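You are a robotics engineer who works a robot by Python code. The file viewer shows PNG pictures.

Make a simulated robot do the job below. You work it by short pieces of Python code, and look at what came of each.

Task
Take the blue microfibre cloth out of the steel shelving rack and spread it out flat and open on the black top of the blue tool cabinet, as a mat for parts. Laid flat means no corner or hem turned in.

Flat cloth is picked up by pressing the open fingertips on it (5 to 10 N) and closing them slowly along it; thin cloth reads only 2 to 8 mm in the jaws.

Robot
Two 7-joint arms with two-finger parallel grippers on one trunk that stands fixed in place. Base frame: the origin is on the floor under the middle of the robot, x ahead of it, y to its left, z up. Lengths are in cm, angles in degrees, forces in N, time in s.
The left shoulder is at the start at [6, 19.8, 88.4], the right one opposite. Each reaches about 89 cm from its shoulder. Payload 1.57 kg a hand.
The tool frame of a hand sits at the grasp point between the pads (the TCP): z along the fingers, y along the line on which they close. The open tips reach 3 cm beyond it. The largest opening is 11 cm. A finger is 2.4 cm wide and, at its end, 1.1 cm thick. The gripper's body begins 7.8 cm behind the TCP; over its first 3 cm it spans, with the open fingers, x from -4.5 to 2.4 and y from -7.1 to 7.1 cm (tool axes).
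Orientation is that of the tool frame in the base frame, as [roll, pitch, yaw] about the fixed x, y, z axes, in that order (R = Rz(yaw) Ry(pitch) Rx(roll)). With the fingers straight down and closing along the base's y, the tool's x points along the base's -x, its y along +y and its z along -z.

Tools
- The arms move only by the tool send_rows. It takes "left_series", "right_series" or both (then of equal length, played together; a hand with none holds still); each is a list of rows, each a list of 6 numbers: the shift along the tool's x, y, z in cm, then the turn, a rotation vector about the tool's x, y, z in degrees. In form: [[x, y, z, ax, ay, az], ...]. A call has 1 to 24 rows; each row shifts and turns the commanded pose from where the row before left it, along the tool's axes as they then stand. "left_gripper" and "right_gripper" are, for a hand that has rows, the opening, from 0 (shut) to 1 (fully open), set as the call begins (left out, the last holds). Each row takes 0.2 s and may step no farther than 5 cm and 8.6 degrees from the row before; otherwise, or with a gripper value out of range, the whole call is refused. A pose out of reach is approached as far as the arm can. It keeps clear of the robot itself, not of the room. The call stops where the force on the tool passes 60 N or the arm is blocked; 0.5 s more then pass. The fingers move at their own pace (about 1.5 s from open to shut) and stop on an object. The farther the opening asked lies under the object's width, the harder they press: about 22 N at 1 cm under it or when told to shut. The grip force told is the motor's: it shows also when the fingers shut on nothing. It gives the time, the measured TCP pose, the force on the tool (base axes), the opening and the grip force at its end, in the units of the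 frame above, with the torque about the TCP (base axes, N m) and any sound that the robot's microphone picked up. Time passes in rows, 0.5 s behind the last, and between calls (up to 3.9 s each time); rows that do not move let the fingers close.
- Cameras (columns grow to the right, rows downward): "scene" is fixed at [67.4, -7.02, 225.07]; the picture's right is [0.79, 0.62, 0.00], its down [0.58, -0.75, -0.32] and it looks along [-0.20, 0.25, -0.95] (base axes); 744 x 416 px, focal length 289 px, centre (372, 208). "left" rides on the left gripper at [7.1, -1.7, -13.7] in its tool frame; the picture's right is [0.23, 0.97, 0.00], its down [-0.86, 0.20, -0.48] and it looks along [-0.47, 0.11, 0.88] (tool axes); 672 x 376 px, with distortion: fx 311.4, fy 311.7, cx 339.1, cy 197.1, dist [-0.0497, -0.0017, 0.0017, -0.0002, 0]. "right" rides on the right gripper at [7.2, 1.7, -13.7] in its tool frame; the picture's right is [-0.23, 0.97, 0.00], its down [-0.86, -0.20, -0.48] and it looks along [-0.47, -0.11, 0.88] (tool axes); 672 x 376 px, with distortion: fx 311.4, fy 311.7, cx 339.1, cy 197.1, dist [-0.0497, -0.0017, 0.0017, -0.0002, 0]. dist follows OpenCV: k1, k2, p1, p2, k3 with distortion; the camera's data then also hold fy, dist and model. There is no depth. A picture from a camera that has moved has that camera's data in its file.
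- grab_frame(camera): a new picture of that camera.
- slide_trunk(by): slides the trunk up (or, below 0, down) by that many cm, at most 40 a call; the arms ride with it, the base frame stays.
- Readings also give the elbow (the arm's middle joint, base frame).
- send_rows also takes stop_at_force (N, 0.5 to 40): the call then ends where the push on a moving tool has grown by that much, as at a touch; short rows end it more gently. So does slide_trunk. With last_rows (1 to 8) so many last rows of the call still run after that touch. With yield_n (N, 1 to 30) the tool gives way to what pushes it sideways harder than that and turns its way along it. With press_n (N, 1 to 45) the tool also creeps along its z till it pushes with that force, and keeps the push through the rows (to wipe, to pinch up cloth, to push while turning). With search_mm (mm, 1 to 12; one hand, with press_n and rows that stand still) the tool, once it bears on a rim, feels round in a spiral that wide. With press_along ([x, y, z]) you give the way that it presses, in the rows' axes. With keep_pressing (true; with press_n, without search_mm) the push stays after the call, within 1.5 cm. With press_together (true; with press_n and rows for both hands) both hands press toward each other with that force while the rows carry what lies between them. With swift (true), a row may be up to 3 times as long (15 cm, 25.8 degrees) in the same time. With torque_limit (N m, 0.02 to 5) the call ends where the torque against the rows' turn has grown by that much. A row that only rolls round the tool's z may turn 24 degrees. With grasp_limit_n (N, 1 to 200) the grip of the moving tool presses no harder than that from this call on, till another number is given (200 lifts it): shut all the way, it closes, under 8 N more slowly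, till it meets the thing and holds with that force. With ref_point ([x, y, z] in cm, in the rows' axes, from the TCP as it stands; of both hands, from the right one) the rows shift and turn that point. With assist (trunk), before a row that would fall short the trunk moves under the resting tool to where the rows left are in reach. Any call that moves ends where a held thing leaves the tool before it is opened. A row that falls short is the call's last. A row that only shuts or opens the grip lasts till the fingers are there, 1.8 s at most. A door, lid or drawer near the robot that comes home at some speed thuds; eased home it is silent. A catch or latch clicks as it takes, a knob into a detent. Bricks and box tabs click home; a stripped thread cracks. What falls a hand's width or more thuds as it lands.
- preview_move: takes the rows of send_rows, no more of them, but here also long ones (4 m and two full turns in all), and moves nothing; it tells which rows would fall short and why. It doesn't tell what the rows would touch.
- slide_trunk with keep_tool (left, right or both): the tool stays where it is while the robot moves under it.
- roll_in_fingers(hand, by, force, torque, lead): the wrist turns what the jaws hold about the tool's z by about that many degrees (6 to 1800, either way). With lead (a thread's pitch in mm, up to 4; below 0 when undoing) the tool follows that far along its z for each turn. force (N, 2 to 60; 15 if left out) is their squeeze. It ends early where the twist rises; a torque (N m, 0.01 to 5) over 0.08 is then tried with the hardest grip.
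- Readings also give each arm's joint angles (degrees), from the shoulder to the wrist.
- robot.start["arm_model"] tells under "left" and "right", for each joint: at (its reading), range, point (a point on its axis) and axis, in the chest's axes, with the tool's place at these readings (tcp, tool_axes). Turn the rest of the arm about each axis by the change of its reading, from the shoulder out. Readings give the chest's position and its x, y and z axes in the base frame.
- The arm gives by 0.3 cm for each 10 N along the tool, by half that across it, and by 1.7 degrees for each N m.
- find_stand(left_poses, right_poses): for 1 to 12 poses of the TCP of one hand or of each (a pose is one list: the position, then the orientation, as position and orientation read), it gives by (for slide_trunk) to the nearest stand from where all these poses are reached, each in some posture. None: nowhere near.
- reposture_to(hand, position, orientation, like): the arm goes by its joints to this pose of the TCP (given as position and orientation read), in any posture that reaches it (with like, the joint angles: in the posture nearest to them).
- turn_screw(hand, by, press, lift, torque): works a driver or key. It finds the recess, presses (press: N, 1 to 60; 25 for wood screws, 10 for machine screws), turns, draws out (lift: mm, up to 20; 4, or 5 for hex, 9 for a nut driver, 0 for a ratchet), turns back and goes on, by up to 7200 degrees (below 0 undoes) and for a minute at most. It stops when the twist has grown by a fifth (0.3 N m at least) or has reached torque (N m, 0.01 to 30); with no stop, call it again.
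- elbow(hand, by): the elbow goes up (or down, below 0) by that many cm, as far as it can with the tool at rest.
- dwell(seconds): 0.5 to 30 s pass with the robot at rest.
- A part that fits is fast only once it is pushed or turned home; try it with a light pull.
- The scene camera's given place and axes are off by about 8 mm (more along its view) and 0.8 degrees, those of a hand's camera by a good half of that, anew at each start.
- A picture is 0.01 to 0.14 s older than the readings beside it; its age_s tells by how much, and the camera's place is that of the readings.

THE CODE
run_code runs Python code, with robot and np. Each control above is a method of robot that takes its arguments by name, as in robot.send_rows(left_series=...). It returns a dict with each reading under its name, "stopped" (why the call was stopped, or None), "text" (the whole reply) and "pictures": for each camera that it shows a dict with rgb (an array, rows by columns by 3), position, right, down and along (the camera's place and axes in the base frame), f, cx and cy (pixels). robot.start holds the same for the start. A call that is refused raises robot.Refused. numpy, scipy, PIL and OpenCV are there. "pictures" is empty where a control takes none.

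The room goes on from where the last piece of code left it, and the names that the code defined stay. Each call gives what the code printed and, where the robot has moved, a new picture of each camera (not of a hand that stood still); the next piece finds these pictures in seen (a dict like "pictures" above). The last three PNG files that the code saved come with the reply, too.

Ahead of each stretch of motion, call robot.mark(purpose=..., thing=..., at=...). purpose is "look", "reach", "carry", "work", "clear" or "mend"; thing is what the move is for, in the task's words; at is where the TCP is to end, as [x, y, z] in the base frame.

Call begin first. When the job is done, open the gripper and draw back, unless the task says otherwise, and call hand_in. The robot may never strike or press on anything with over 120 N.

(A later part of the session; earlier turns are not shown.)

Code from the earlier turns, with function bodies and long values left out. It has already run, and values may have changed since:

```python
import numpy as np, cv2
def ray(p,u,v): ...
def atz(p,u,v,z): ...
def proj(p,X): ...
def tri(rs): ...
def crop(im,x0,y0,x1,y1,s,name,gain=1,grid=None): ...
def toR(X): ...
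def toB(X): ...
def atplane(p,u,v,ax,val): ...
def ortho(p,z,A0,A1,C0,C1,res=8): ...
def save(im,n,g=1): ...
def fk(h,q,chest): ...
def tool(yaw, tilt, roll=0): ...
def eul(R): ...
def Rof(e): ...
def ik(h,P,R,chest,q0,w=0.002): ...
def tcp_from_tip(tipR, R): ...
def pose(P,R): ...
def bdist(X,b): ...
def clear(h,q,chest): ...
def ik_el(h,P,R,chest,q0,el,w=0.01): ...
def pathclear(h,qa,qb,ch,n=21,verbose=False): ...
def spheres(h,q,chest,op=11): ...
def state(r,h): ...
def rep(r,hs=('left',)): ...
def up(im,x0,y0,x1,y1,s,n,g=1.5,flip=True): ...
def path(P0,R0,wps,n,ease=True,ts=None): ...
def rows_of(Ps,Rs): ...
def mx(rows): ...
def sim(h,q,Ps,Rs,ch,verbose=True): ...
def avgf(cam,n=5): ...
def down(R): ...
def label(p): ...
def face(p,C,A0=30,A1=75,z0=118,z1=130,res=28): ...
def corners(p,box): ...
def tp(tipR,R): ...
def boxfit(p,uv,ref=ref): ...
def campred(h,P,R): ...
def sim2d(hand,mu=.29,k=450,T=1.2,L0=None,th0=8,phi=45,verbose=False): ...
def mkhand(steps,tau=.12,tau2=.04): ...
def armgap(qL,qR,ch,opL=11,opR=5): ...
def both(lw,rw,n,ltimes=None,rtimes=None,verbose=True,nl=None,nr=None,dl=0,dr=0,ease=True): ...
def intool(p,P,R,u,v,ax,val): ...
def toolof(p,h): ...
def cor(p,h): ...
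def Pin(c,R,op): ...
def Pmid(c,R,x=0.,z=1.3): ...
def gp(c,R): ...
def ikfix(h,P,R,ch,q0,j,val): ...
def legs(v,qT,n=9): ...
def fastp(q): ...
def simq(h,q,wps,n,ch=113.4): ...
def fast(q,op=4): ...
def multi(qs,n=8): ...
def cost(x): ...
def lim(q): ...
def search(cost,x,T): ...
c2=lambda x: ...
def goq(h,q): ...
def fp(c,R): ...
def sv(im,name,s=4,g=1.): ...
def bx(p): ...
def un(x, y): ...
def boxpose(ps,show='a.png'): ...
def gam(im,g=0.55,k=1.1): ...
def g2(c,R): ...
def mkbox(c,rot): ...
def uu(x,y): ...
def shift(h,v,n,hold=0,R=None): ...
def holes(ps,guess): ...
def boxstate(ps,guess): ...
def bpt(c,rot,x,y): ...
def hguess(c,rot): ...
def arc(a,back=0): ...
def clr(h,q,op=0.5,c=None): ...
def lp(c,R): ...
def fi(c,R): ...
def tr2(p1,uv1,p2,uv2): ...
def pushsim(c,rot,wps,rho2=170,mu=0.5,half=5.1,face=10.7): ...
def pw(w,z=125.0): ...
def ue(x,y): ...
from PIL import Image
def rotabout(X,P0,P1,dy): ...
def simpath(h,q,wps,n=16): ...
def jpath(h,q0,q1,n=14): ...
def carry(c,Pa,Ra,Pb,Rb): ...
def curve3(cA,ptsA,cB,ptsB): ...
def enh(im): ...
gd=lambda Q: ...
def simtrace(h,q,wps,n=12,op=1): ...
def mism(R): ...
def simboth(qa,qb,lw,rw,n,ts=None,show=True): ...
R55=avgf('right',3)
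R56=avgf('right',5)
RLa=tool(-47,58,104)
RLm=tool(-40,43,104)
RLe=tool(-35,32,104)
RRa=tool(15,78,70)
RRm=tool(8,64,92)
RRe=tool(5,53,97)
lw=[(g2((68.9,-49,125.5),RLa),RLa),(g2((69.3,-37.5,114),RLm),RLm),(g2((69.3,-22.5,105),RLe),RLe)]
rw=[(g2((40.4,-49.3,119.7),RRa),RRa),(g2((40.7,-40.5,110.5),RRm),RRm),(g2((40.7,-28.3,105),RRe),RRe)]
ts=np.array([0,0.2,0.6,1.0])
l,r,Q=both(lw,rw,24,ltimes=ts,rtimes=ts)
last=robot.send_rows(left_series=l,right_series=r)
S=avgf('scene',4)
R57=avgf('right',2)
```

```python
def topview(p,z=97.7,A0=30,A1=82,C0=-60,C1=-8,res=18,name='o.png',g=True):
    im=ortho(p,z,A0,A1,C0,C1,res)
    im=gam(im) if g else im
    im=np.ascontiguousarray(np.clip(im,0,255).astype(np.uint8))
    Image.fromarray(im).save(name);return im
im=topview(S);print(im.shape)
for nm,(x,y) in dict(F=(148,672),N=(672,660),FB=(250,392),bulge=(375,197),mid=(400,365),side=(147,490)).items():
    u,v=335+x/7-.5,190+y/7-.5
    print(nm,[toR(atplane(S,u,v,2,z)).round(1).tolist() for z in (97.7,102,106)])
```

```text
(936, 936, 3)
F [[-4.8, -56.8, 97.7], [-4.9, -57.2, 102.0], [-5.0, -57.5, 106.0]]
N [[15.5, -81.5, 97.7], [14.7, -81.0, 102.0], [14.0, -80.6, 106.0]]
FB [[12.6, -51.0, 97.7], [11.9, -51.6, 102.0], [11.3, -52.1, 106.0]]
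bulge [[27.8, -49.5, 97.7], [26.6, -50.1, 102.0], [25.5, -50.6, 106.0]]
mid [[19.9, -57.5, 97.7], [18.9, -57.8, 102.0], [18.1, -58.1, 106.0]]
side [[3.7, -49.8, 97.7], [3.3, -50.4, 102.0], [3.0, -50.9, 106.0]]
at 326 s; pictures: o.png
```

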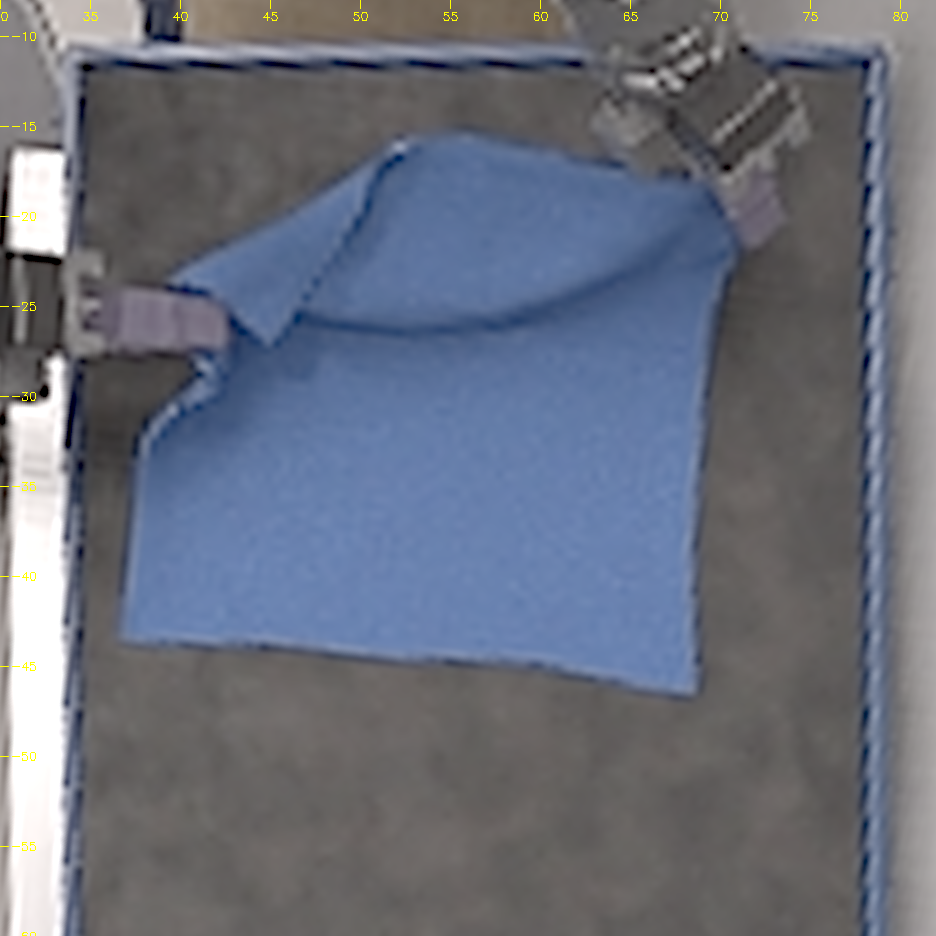

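```python
RLs=tool(-53,80,100);RRs=tool(5,76,100)
RLu=tool(-45,52,104);RRu=tool(5,66,98)
lw=[(g2((69,-41,121.5),RLu),RLu),(g2((68.6,-59,130),RLs),RLs)]
rw=[(g2((40.4,-43.5,115),RRu),RRu),(g2((40,-59,121.7),RRs),RRs)]
ts=np.array([0,0.52,1.0])
l,r,Q=both(lw,rw,20,ltimes=ts,rtimes=ts)
print(gd(Q))
qa,qb=Q['left'][-1][0],Q['right'][-1][0]
RL_1=tool(-51,70,101);RL_2=tool(-44,50,104);RL_3=tool(-37,34,104)
RR_1=tool(5,72,99);RR_2=tool(5,63,97);RR_3=tool(3,53,95)
lw2=[(g2((68.8,-56.5,123.5),RL_1),RL_1),(g2((69,-45,112.5),RL_2),RL_2),(g2((69,-26.5,103.5),RL_3),RL_3)]
rw2=[(g2((40.2,-56.5,115.2),RR_1),RR_1),(g2((40.4,-48,107.5),RR_2),RR_2),(g2((40.4,-35,103.3),RR_3),RR_3)]
ts2=np.array([0,0.18,0.55,1.0])
_=simboth(qa,qb,lw2,rw2,24,ts=ts2)
```

```text
steps (np.float64(2.8), np.float64(3.7)) (np.float64(2.0), np.float64(1.5))
1 L [ 68. -24. 109.] [ -51.   54.  -90.   94.   63.   46. -147.] 0.0 (3.4, 'wall', 'fing') | R [ 39. -30. 107.] [ 18.  17.  44. 132.  29.  -4.  33.] 0.0 (2.1, 'cab', 'fing') | (12.4, 'elbow', 'cam')
3 L [ 68. -27. 113.] [ -52.   55.  -90.   90.   63.   47. -145.] 0.0 (3.8, 'wall', 'fing') | R [ 39. -33. 109.] [ 31.  18.  55. 130.  26.  -1.  32.] 0.0 (3.9, 'cab', 'fing') | (13.0, 'elbow', 'cam')
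5 L [ 68. -31. 116.] [ -53.   55.  -90.   85.   63.   47. -143.] 0.0 (4.2, 'wall', 'fing') | R [ 39. -36. 112.] [ 44.  20.  65. 127.  24.   2.  29.] 0.0 (6.1, 'cab', 'fing') | (14.0, 'elbow', 'cam')
7 L [ 68. -35. 120.] [ -53.   56.  -90.   79.   64.   47. -141.] 0.0 (4.7, 'wall', 'fing') | R [ 38. -40. 114.] [ 52.  23.  70. 123.  23.   6.  27.] 0.0 (8.1, 'cab', 'fing') | (15.0, 'elbow', 'cam')
9 L [ 68. -39. 122.] [ -52.   57.  -88.   73.   66.   44. -139.] 0.0 (5.2, 'wall', 'fing') | R [ 38. -43. 116.] [ 57.  25.  72. 118.  22.  10.  24.] 0.0 (10.0, 'cab', 'fing') | (16.1, 'elbow', 'cam')
11 L [ 68. -43. 125.] [ -50.   58.  -86.   68.   69.   40. -139.] 0.0 (5.6, 'wall', 'fing') | R [ 38. -47. 117.] [ 58.  28.  73. 113.  21.  15.  23.] 0.0 (11.7, 'cab', 'fing') | (17.5, 'elbow', 'cam')
13 L [ 68. -47. 127.] [ -48.   60.  -83.   62.   74.   35. -140.] 0.0 (6.1, 'wall', 'fing') | R [ 38. -50. 119.] [ 58.  31.  71. 106.  20.  19.  22.] 0.0 (13.4, 'cab', 'fing') | (17.6, 'body', 'fing')
15 L [ 67. -52. 129.] [ -44.   62.  -79.   56.   79.   29. -141.] 0.0 (6.7, 'wall', 'fing') | R [ 38. -54. 121.] [57. 34. 70. 99. 19. 24. 21.] 0.0 (14.9, 'cab', 'fing') | (17.5, 'body', 'fing')
17 L [ 67. -55. 130.] [ -40.   65.  -76.   48.   83.   23. -142.] 0.0 (7.1, 'wall', 'fing') | R [ 38. -57. 122.] [55. 37. 68. 92. 18. 28. 21.] 0.0 (16.0, 'cab', 'fing') | (17.5, 'body', 'fing')
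19 L [ 67. -57. 130.] [ -37.   67.  -75.   42.   84.   21. -141.] 0.0 (7.0, 'wall', 'fing') | R [ 38. -59. 122.] [54. 39. 67. 88. 18. 31. 21.] 0.0 (16.6, 'cab', 'fing') | (17.4, 'body', 'fing')
every row is in reach
[29.1, 29.1, 29.1, 29.1, 29.1, 29.2, 29.2, 29.3, 29.4, 29.4, 29.5, 29.5, 29.6, 29.7, 29.7, 29.8, 29.8, 29.8, 29.8, 29.8]
[ 69. -59. 128.] [ -38.   68.  -76.   44.   83.   22. -140.] 0.0 [(10.8, 'postF', 'upper')] [ 29. -15. 129.] | [ 40. -58. 120.] [55. 40. 67. 90. 17. 29. 20.] 0.0 [(18.5, 'cab', 'body')] 18.4 29.8
[ 69. -58. 126.] [ -39.   68.  -77.   47.   81.   24. -138.] 0.0 [(10.8, 'postF', 'upper')] [ 28. -15. 129.] | [ 40. -58. 117.] [55. 40. 66. 93. 17. 27. 18.] 0.0 [(16.2, 'cab', 'body')] 18.5 29.8
[ 69. -56. 123.] [ -41.   68.  -78.   51.   79.   28. -137.] 0.0 [(10.8, 'postF', 'upper')] [ 27. -16. 129.] | [ 40. -56. 114.] [55. 40. 65. 97. 16. 24. 17.] 0.0 [(14.0, 'cab', 'body')] 18.6 29.7
[ 69. -53. 119.] [ -43.   68.  -79.   57.   76.   31. -136.] 0.0 [(10.8, 'postF', 'upper')] [ 26. -16. 129.] | [ 40. -54. 112.] [ 55.  40.  64. 102.  15.  20.  17.] 0.0 [(13.3, 'hand', 'body')] 18.7 29.6
[ 69. -50. 116.] [ -45.   67.  -80.   62.   74.   34. -137.] 0.0 [(10.8, 'postF', 'upper')] [ 26. -15. 130.] | [ 40. -52. 110.] [ 54.  38.  63. 106.  15.  17.  18.] 0.0 [(11.8, 'hand', 'body')] 18.9 29.4
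[ 69. -47. 114.] [ -46.   66.  -81.   68.   72.   37. -137.] 0.0 [(10.8, 'postF', 'upper')] [ 25. -15. 131.] | [ 40. -49. 108.] [ 52.  36.  61. 110.  15.  13.  19.] 0.0 [(10.6, 'hand', 'body')] 18.1 29.2
[ 69. -43. 111.] [ -48.   65.  -82.   73.   71.   39. -139.] 0.0 [(10.8, 'postF', 'upper')] [ 25. -15. 131.] | [ 40. -47. 107.] [ 50.  34.  60. 114.  15.  10.  20.] 0.0 [(9.9, 'hand', 'body')] 17.1 29.2
[ 69. -40. 109.] [ -48.   64.  -83.   79.   70.   40. -141.] 0.0 [] [ 24. -14. 132.] | [ 40. -44. 106.] [ 46.  32.  57. 118.  16.   6.  22.] 0.0 [] 16.4 29.2
[ 69. -36. 107.] [ -49.   62.  -83.   84.   69.   41. -144.] 0.0 [] [ 24. -14. 133.] | [ 40. -41. 105.] [ 42.  29.  54. 122.  17.   3.  24.] 0.0 [] 15.9 29.3
[ 69. -32. 105.] [ -49.   60.  -84.   89.   69.   42. -147.] 0.0 [] [ 25. -13. 134.] | [ 40. -39. 104.] [ 35.  26.  50. 125.  19.  -1.  26.] 0.0 [] 15.4 29.5
[ 69. -28. 104.] [ -49.   58.  -84.   93.   68.   42. -149.] 0.0 [] [ 25. -12. 134.] | [ 40. -36. 103.] [ 28.  23.  46. 128.  22.  -2.  28.] 0.0 [] 15.0 29.7
[ 69. -27. 104.] [ -48.   57.  -85.   95.   67.   43. -150.] 0.0 [] [ 25. -12. 134.] | [ 40. -35. 103.] [ 23.  22.  43. 129.  24.  -3.  29.] 0.0 [] 14.7 29.8
at 326 s; pictures: scene
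```

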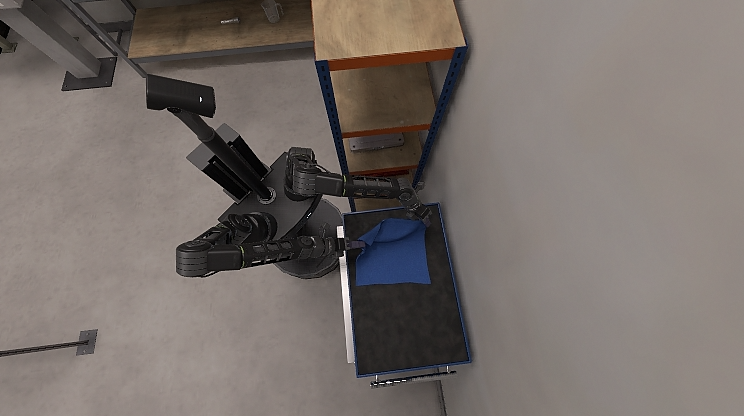

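```python
robot.mark(purpose='mend',thing='blue microfibre cloth',at=lw[-1][0].round(1).tolist())
last=robot.send_rows(left_series=l,right_series=r)
rep(last,['left','right'])
```

```text
left TCP [ 67.28 -57.18 130.4 ] z [ 0.59 -0.79 -0.17] y [-0.04 -0.24  0.97] elbow [ 28.84 -14.94 129.65] [ -37.8   65.7  -71.8   43.5   83.3   19.2 -143.5] F [-0.2, -0.9, 0.5] op 0.3 22.5 [(7.0, 'wall', 'fing'), (10.8, 'postF', 'upper'), (11.3, 'shelf', 'upper')]
right TCP [ 37.78 -59.25 122.19] z [ 0.97  0.09 -0.24] y [ 0.25 -0.16  0.96] elbow [-15.02 -44.36 129.46] [54.9 40.2 68.8 87.8 14.5 30.8 23.1] F [0.2, -0.4, -0.1] op 0.31 22.7 [(16.8, 'cab', 'fing'), (19.1, 'hand', 'fing'), (34.3, 'wall', 'fing')]
stopped None chest 113.3 t 330.9
at 331 s; pictures: scene, right, left
```

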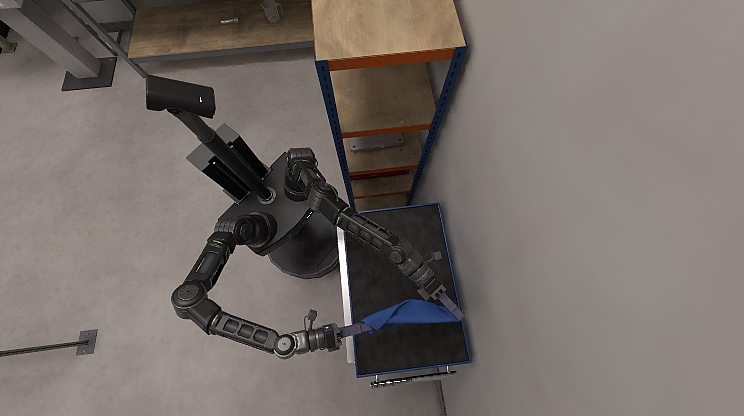

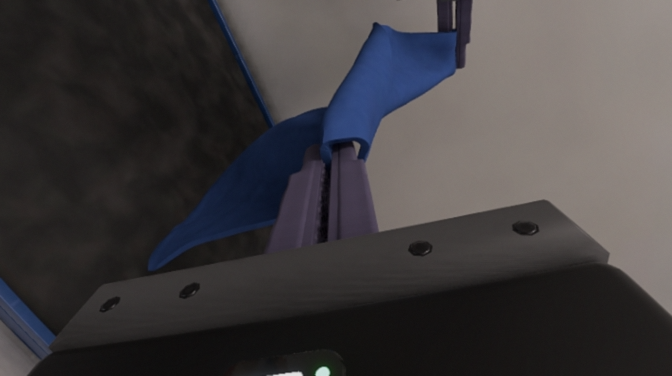

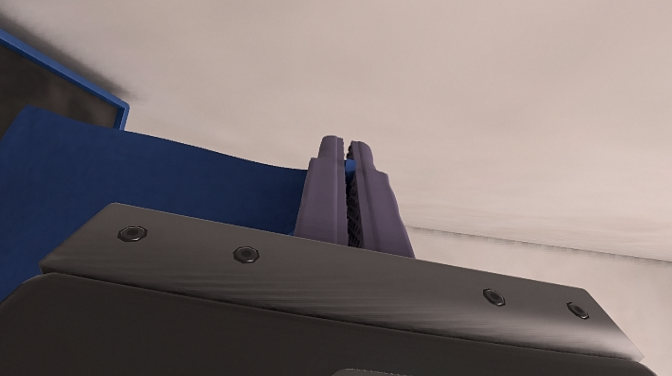

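```python
S=avgf('scene',4);L58=avgf('left',2);R58=avgf('right',2)
sv(gam(S['rgb'][255:345,345:485]),'s.png',8,1.0)
sv(gam(R58['rgb']),'r.png',2,1.0)
sv(gam(L58['rgb']),'l.png',2,1.0)
```

```text
at 332 s; pictures: s.png, r.png, l.png
```

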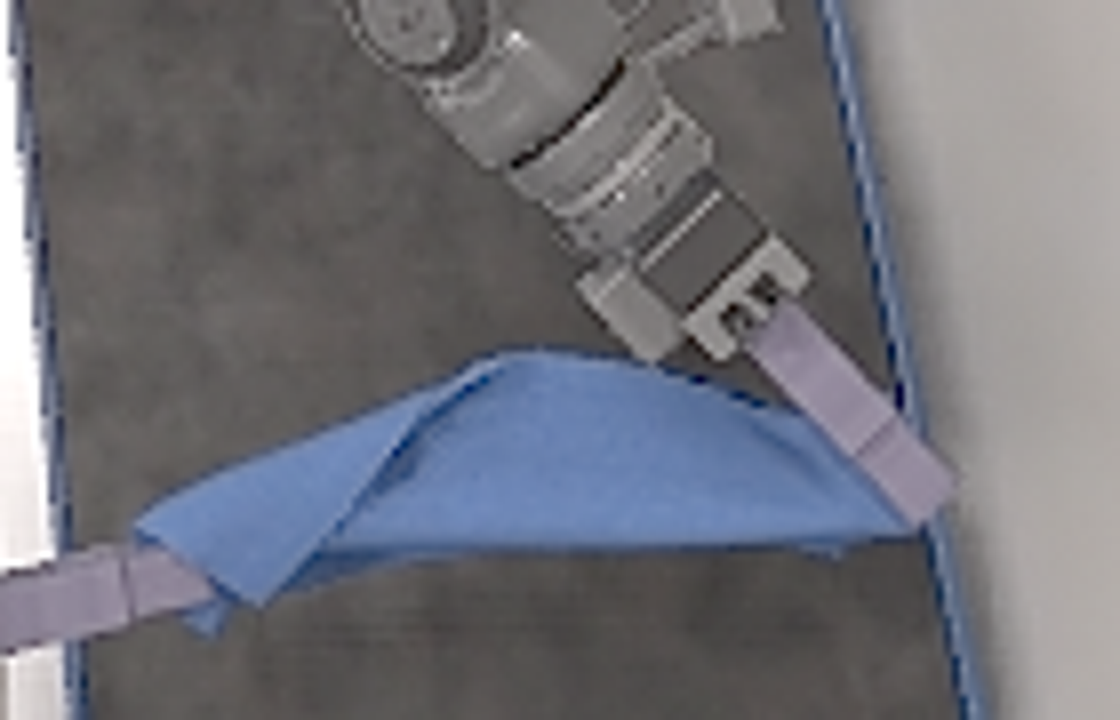

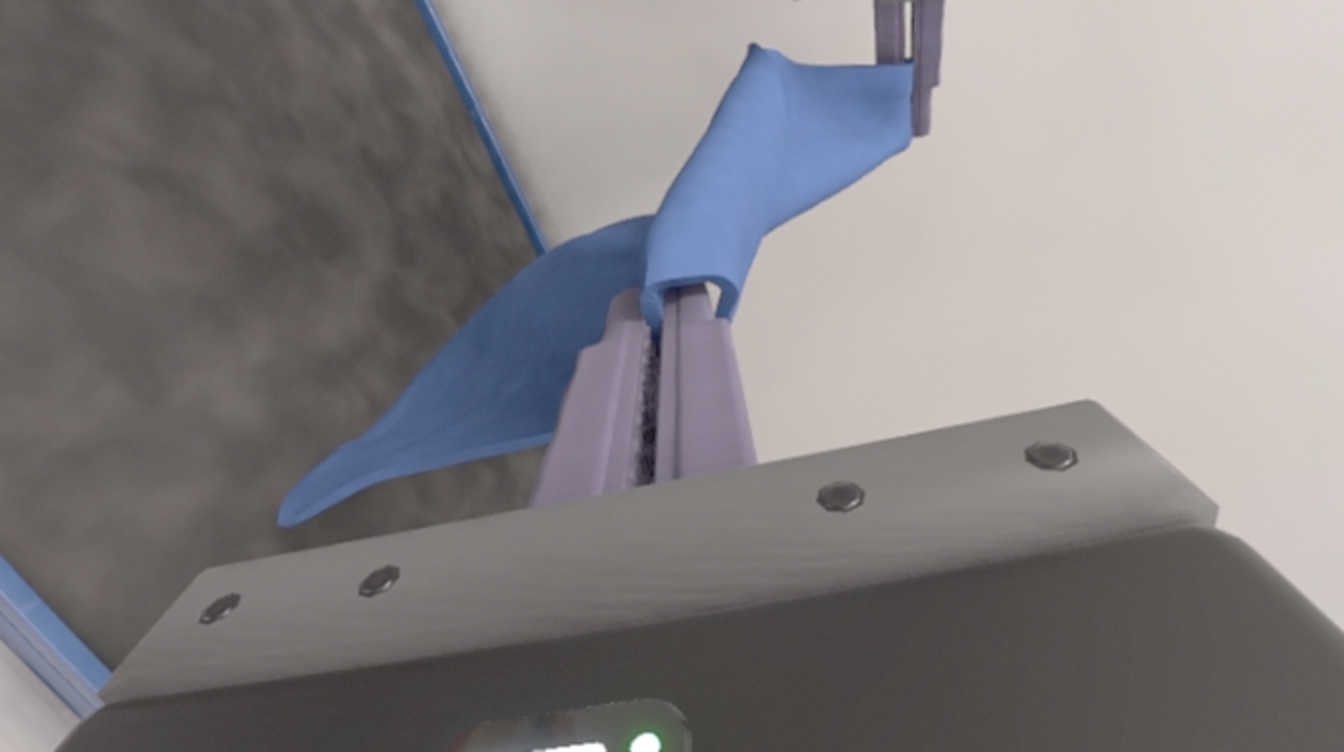

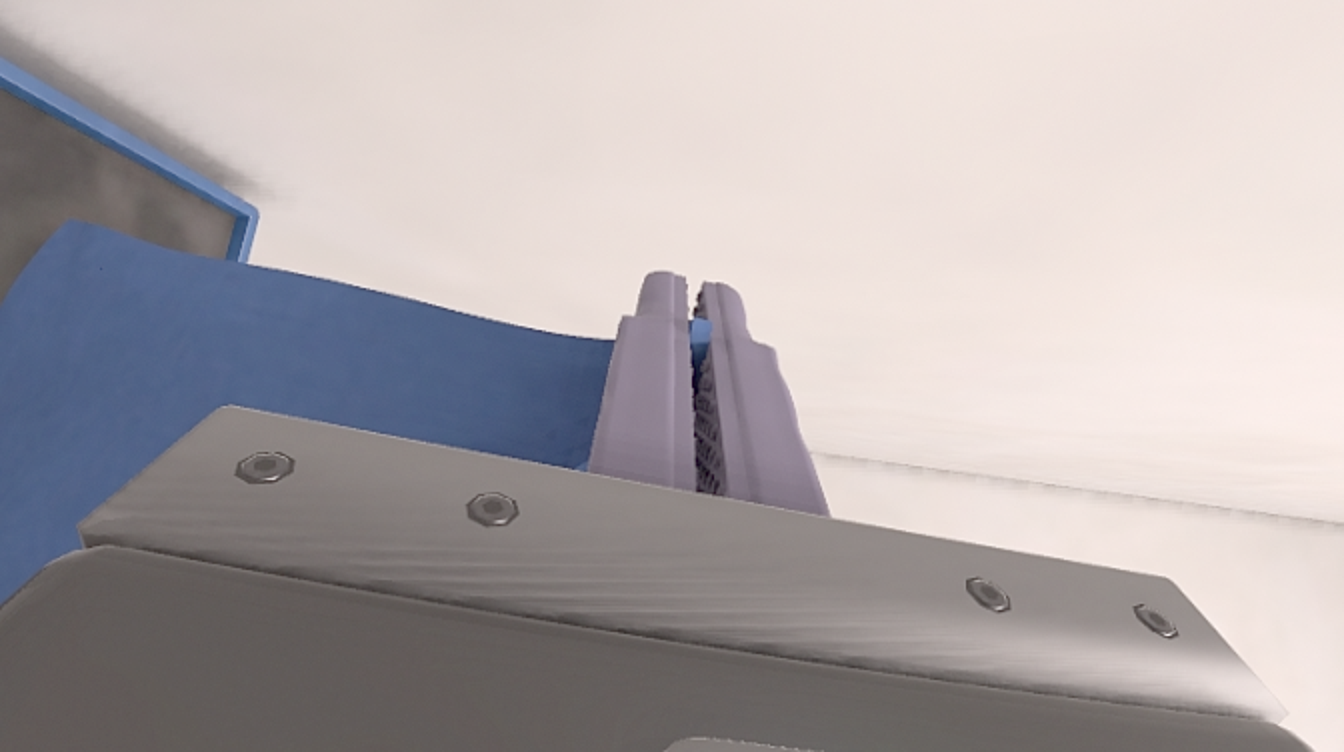

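```python
Sc=dict(S);Sc['position']=np.array(S['position'])-toB(np.array([0.7,1.1,0]))
print('F',tr2(Sc,(345+212/8-.5,255+637/8-.5),cor(R58,'right'),(283/2-.5,524/2-.5)))
print('N',tr2(Sc,(345+838/8-.5,255+558/8-.5),cor(L58,'left'),(74/2-.5,218/2-.5)))
print('FB',tr2(Sc,(345+260/8-.5,255+606/8-.5),cor(R58,'right'),(728/2-.5,320/2-.5)))
print('bulge',tr2(Sc,(345+510/8-.5,255+350/8-.5),cor(R58,'right'),(753/2-.5,45/2-.5)))
```

```text
F (array([ 40.6, -63.5, 100.3]), 1.36)
N (array([ 72. , -64.3, 100.5]), 0.26)
FB (array([ 42.9, -60.8, 122.6]), 1.15)
bulge (array([ 54.2, -52.6, 124.3]), 0.25)
at 332 s; pictures: none, as the robot has not moved
```

```python
l,r,Q=both(lw2,rw2,24,ltimes=ts2,rtimes=ts2,verbose=False)
print(mx(l),mx(r),gd(Q),robot.preview_move(left_series=l,right_series=r)['text'])
robot.mark(purpose='carry',thing='blue microfibre cloth',at=lw2[-1][0].round(1).tolist())
last=robot.send_rows(left_series=l,right_series=r)
rep(last,['left','right'])
S=avgf('scene',4);R59=avgf('right',2);L59=avgf('left',2)
topview(S,C0=-65,C1=-8,res=16)
sv(gam(R59['rgb']),'r.png',2,1.0)
```

```text
(np.float64(2.2), np.float64(2.9)) (np.float64(1.6), np.float64(1.2)) [29.8, 29.9, 29.9, 29.9, 29.8, 29.7, 29.6, 29.5, 29.5, 29.4, 29.3, 29.2, 29.2, 29.2, 29.1, 29.2, 29.2, 29.3, 29.3, 29.5, 29.6, 29.7, 29.8, 29.8] every row is in reach
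left TCP [ 67.88 -25.58 105.27] z [ 0.44 -0.33 -0.83] y [ 0.5  -0.68  0.54] elbow [ 25.12 -11.54 134.41] [ -48.5   56.8  -84.9   94.9   66.7   42.8 -149.6] F [-0.4, 0.3, -0.2] op 0.3 21.9 [(1.1, 'cab', 'fing'), (3.8, 'wall', 'fing'), (10.8, 'postF', 'upper')]
right TCP [ 38.66 -35.16 104.69] z [ 0.8   0.04 -0.6 ] y [ 0.6  -0.06  0.8 ] elbow [ -8.87 -36.56 138.27] [ 22.4  21.4  42.1 128.9  20.3  -3.6  32.7] F [0.1, -0.4, -0.6] op 0.31 22.6 [(-0.7, 'cab', 'fing'), (2.3, 'hand', 'fing'), (31.7, 'wall', 'fing')]
stopped None chest 113.14 t 338.3
at 339 s; pictures: scene, right, left, o.png, r.png
```

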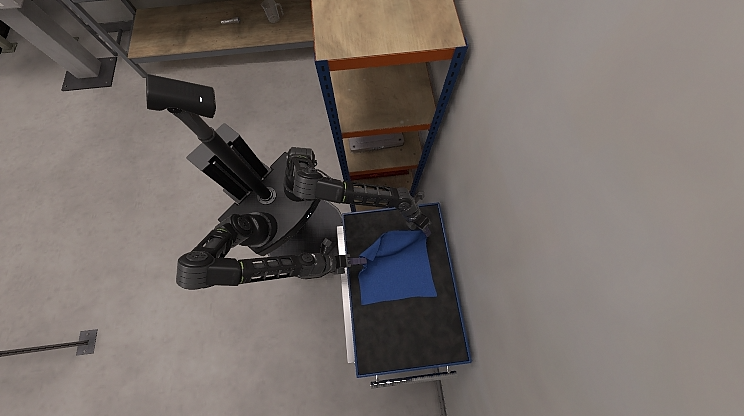

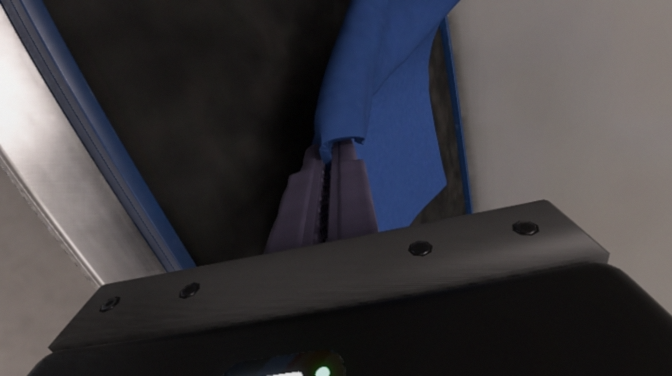

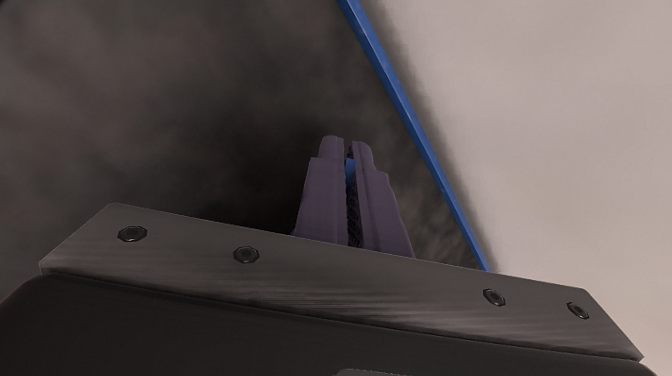

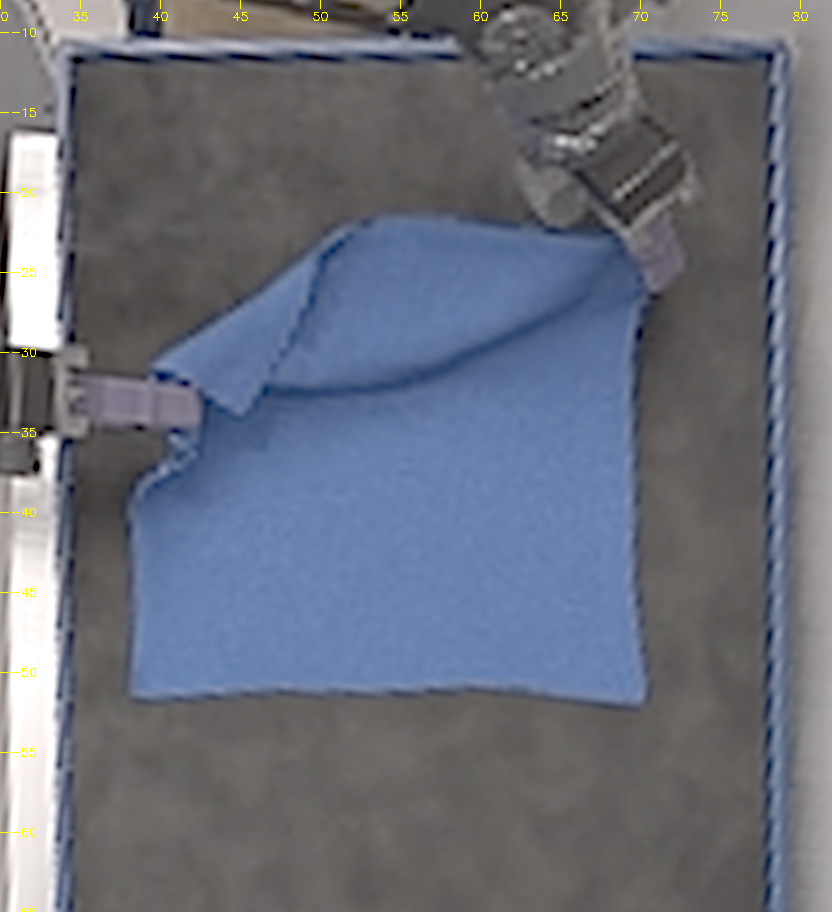

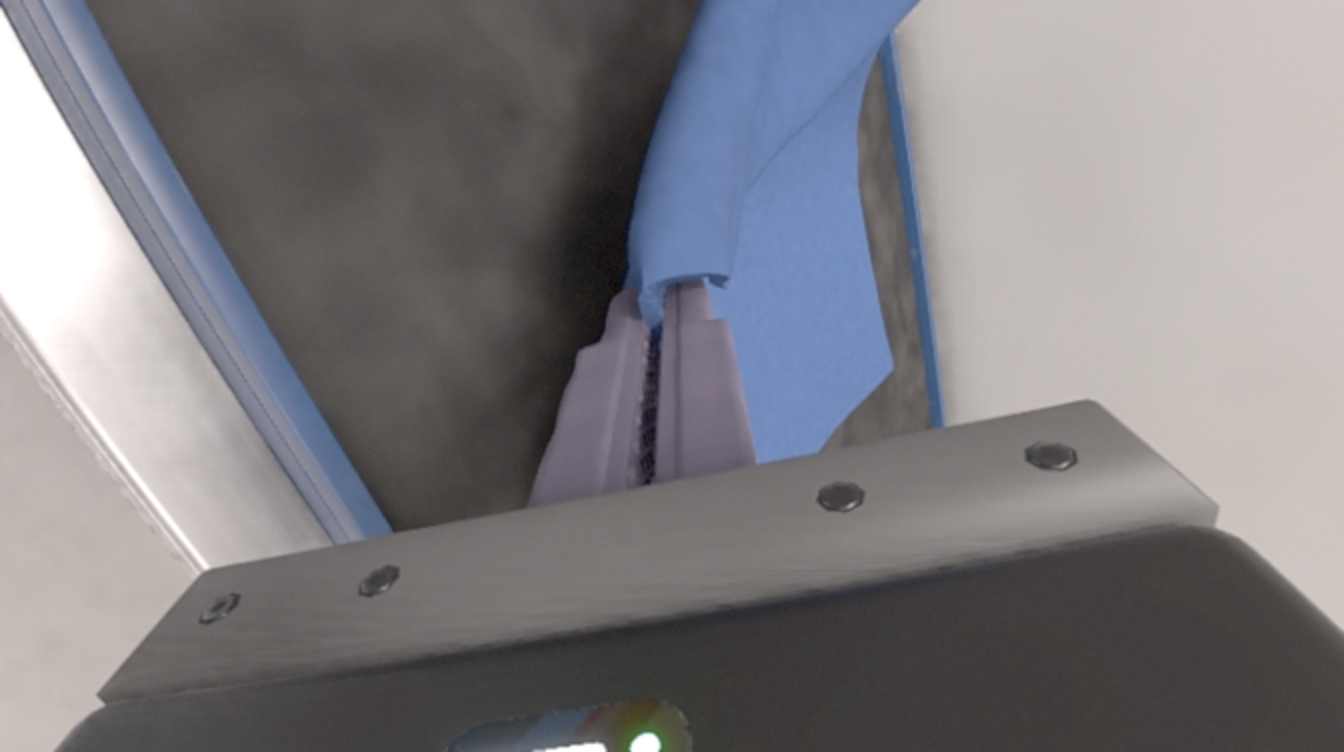

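```python
RL_4=tool(-36,32,104);RR_4=tool(2,52,93)
lw=[(g2((69.1,-24.2,101.8),RL_4),RL_4),(g2((69.1,-23.0,99.9),RL_4),RL_4)]
rw=[(g2((39.7,-32.7,101.8),RR_4),RR_4),(g2((39.5,-31.5,100.1),RR_4),RR_4)]
ts=np.array([0,.55,1.])
l,r,Q=both(lw,rw,8,ltimes=ts,rtimes=ts,verbose=False)
print(mx(l),mx(r),gd(Q),robot.preview_move(left_series=l,right_series=r)['text'],Q['left'][-1][0].round(0),clr('right',Q['right'][-1][0],2.2),clr('left',Q['left'][-1][0],2.2))
robot.mark(purpose='carry',thing='blue microfibre cloth',at=lw[-1][0].round(1).tolist())
last=robot.send_rows(left_series=l,right_series=r,stop_at_force=8)
rep(last,['left','right'])
S=avgf('scene',4);R60=avgf('right',2);L60=avgf('left',2)
topview(S,C0=-58,C1=-8,res=18)
sv(gam(R60['rgb']),'r.png',2,1.0)
```

```text
(np.float64(0.7), np.float64(0.6)) (np.float64(0.8), np.float64(0.6)) [29.9, 30.1, 30.4, 30.6, 30.7, 30.8, 30.8, 30.8] every row is in reach [ -46.   56.  -83.   99.   69.   40. -155.] [(-0.2, 'cab', 'fing'), (3.9, 'hand', 'fing')] [(0.2, 'cab', 'fing'), (5.7, 'wall', 'fing')]
left TCP [ 68.24 -22.32 101.95] z [ 0.44 -0.31 -0.84] y [ 0.52 -0.68  0.52] elbow [ 26.04 -11.09 134.66] [ -45.9   55.6  -82.6   99.7   69.9   39.6 -156.3] F [0.3, -0.9, 0.5] op 0.3 22.7 [(-2.1, 'cab', 'fing'), (3.4, 'wall', 'fing'), (10.8, 'postF', 'upper')]
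right TCP [ 37.67 -31.41 101.61] z [ 0.79  0.03 -0.61] y [ 0.62 -0.04  0.79] elbow [ -7.05 -37.2  137.67] [ 17.8  24.2  40.  134.6  20.4 -12.7  32.7] F [0.0, 0.0, -0.2] op 0.31 22.3 [(-3.6, 'cab', 'fing'), (0.1, 'hand', 'fing'), (32.6, 'wall', 'fing')]
stopped None chest 113.41 t 341.1
at 341 s; pictures: scene, right, left, o.png, r.png
```

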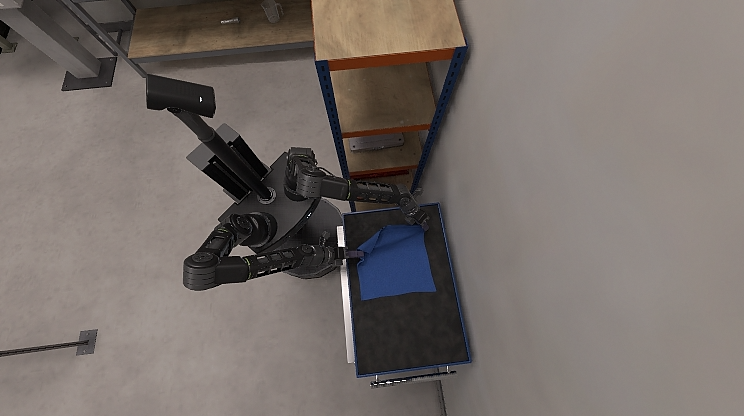

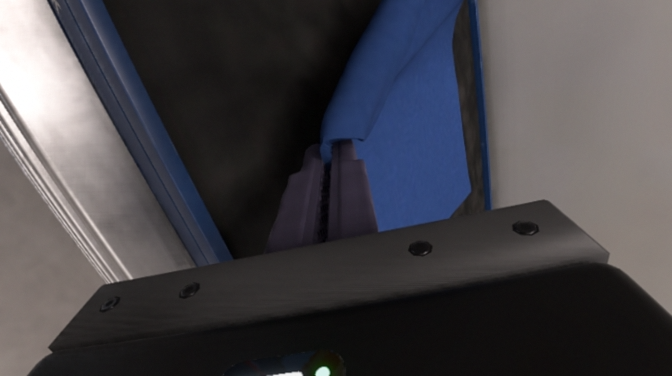

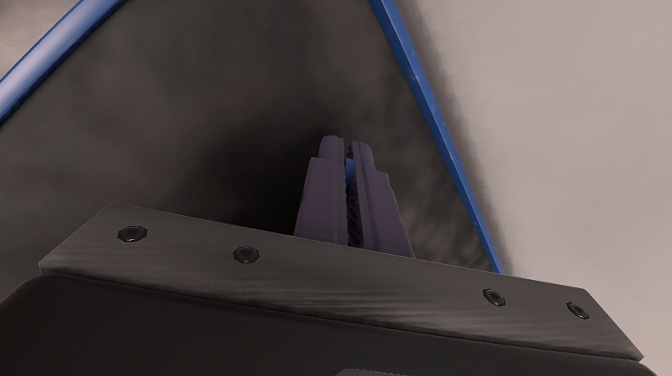

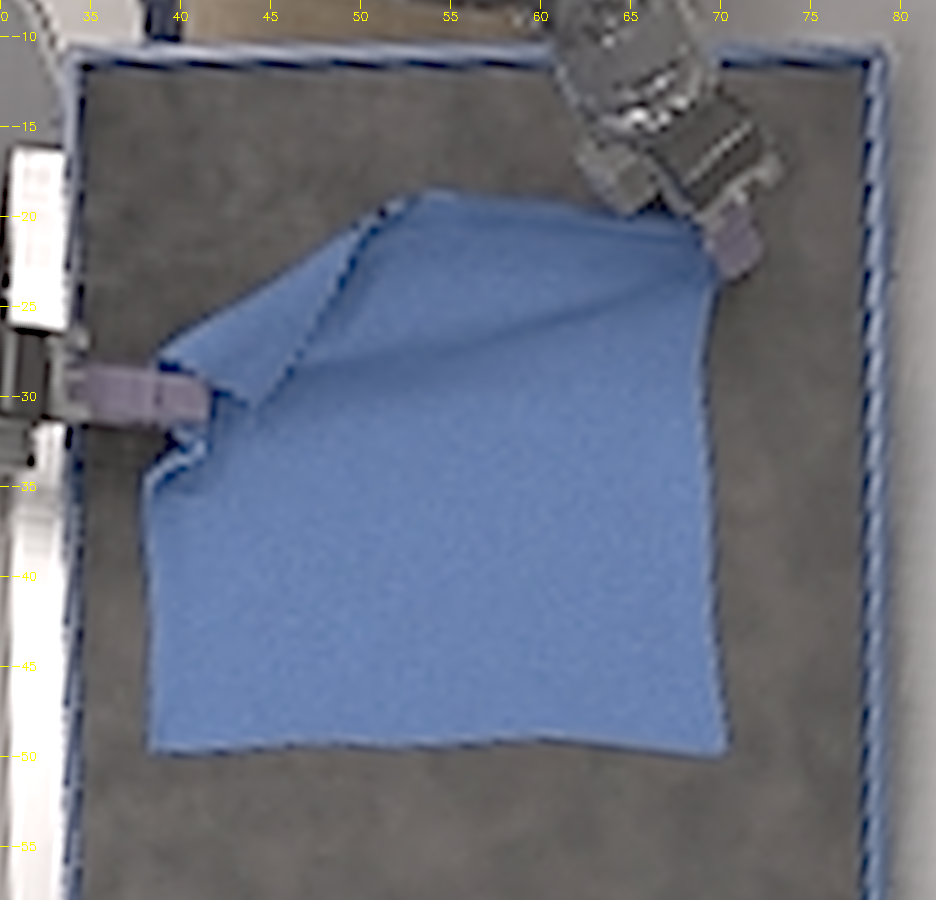

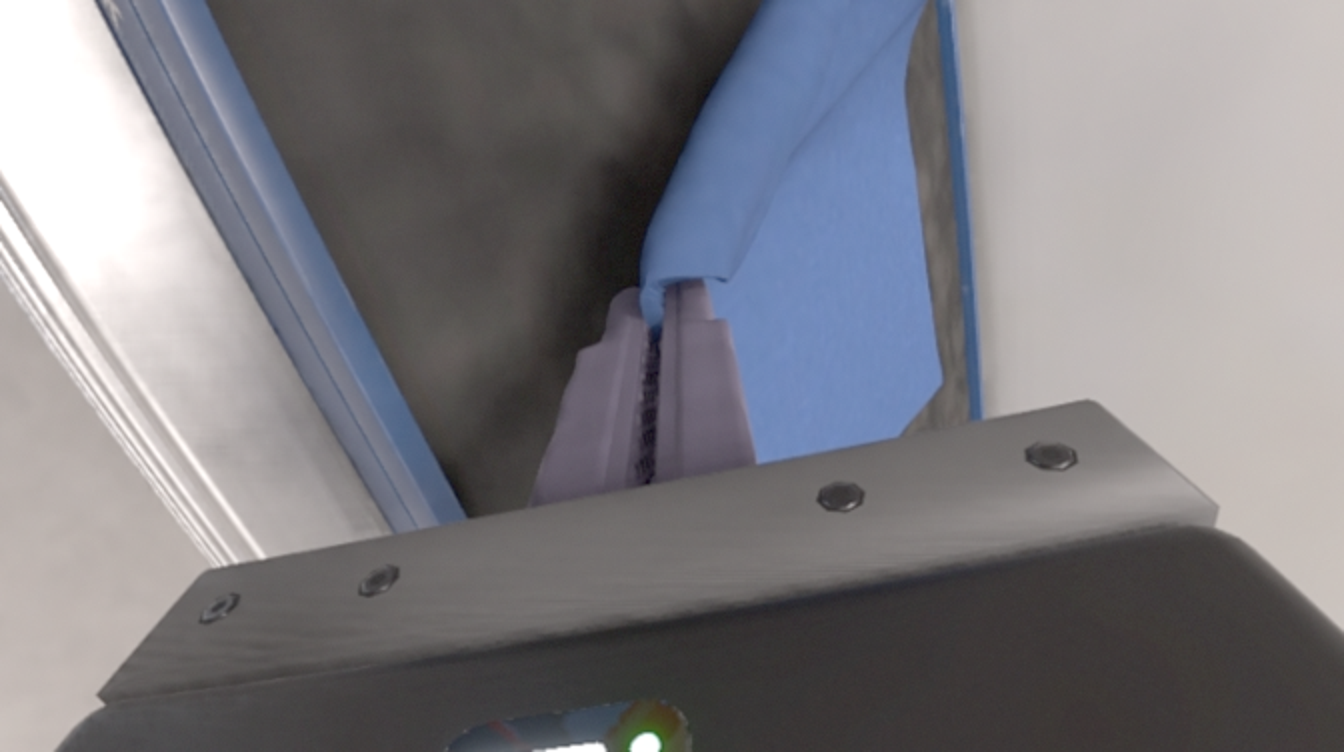

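```python
P,R,q=state(last,'right')
d=toB(np.array([-4.2,0.3,2.6]))
fr=np.array([0,0,0,0,0.08,0.25,0.5,0.75,0.92,1.0])
Ps=P+np.outer(fr,d)+np.outer(np.minimum(1,np.arange(10)/3),[0,0,0.4]);Rs=np.array([R]*10)
rows=rows_of(Ps,Rs);print(robot.preview_move(right_series=rows)['text'])
robot.mark(purpose='clear',thing='blue microfibre cloth',at=Ps[-1].round(1).tolist())
last=robot.send_rows(right_series=rows,right_gripper=0.2,stop_at_force=6)
rep(last,['left','right'])
S=avgf('scene',4);R61=avgf('right',2)
topview(S,C0=-58,C1=-8,res=18)
sv(gam(R61['rgb']),'r.png',2,1.0)
```

```text
every row is in reach
left TCP [ 68.13 -22.27 101.89] z [ 0.44 -0.31 -0.84] y [ 0.52 -0.68  0.52] elbow [ 26.23 -11.21 134.65] [ -45.9   55.6  -82.5   99.7   69.9   39.6 -156.4] F [-0.3, 0.4, 0.2] op 0.3 22.2 [(-2.1, 'cab', 'fing'), (3.4, 'wall', 'fing'), (10.8, 'postF', 'upper')]
right TCP [ 33.42 -31.3  104.63] z [ 0.79  0.03 -0.62] y [ 0.62 -0.03  0.79] elbow [-12.5  -34.   140.19] [ 36.7  13.6  57.7 141.2  15.   -7.   40.5] F [-0.6, 0.6, 0.2] op 2.21 0.0 [(0.4, 'cab', 'fing'), (1.2, 'hand', 'fing'), (36.8, 'wall', 'fing')]
stopped None chest 113.41 t 344.1
at 344 s; pictures: scene, right, o.png, r.png
```

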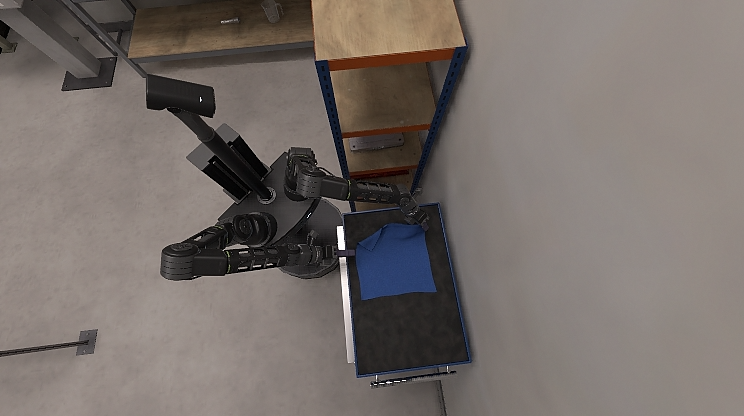

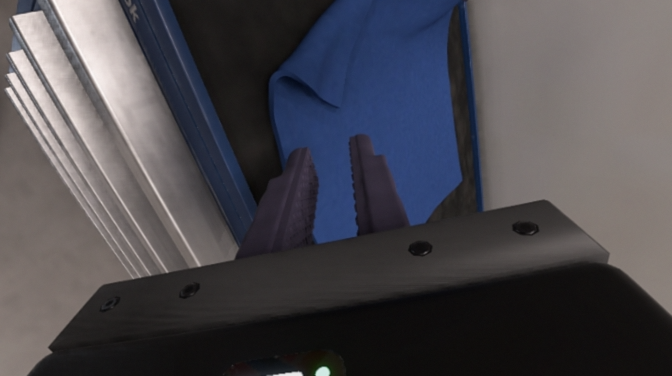

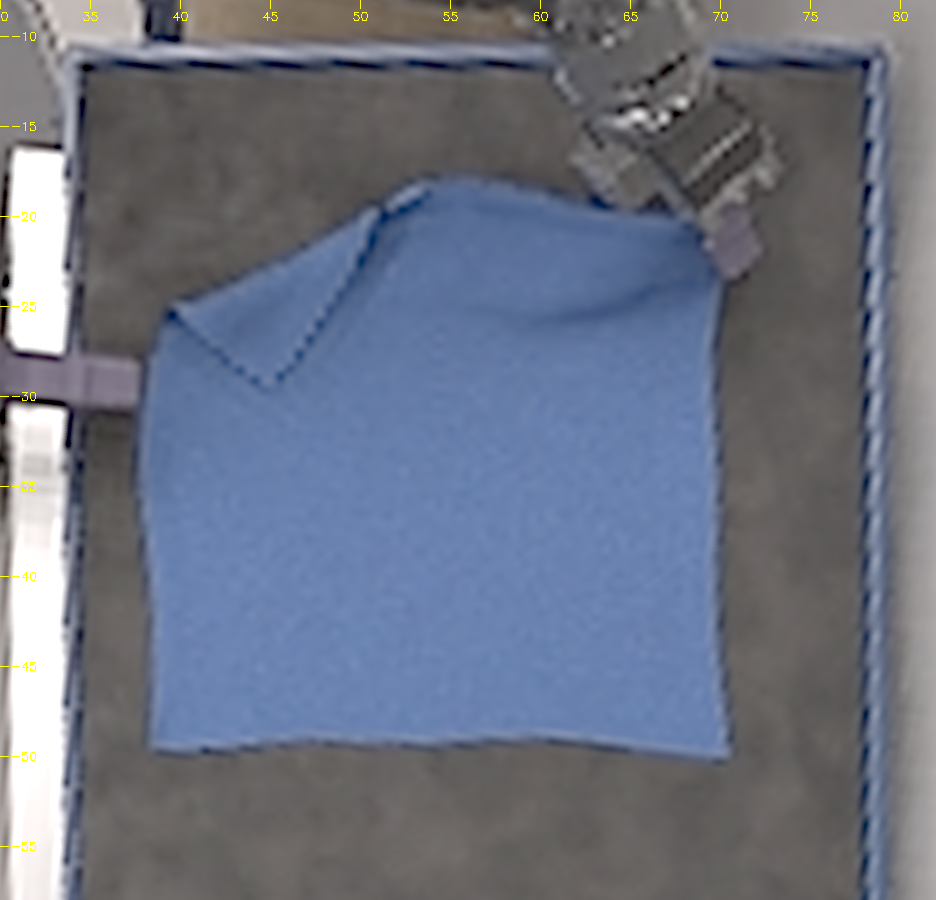

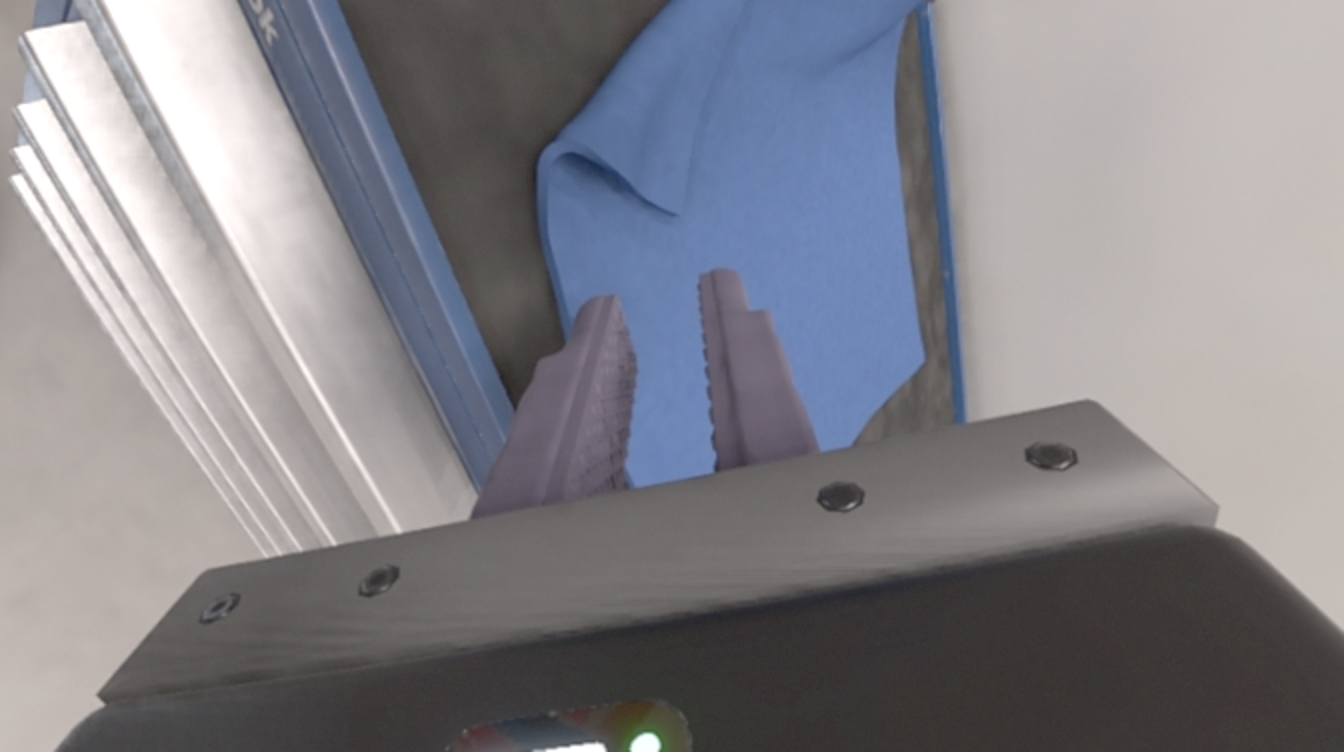

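```python
R61=avgf('right',5);c61=cor(R61,'right');S=avgf('scene',8)
sv(gam(R61['rgb'][0:150,240:400]),'r.png',6,1.0)
topview(c61,z=97.8,A0=32,A1=62,C0=-42,C1=-12,res=30,name='o.png')
topview(S,z=97.8,A0=32,A1=62,C0=-42,C1=-12,res=30,name='s.png')
for nm,uv in dict(tip=(678,215),archtop=(570,145),fold=(540,165),hem=(570,335),N=(924,362)).items():
    print(nm,[atplane(c61,uv[0]/2-.25,uv[1]/2-.25,2,z).round(1).tolist() for z in (97.5,98.2,99,100)])
```

```text
tip [[43.6, -30.0, 97.5], [42.8, -29.8, 98.2], [41.9, -29.6, 99.0], [40.7, -29.3, 100.0]]
archtop [[39.1, -26.1, 97.5], [38.5, -26.1, 98.2], [37.8, -26.0, 99.0], [36.9, -26.0, 100.0]]
fold [[37.6, -26.4, 97.5], [37.1, -26.3, 98.2], [36.4, -26.3, 99.0], [35.6, -26.2, 100.0]]
hem [[36.4, -32.0, 97.5], [35.9, -31.7, 98.2], [35.3, -31.4, 99.0], [34.6, -31.0, 100.0]]
N [[67.6, -49.5, 97.5], [65.8, -48.5, 98.2], [63.8, -47.4, 99.0], [61.2, -45.9, 100.0]]
at 344 s; pictures: r.png, o.png, s.png
```

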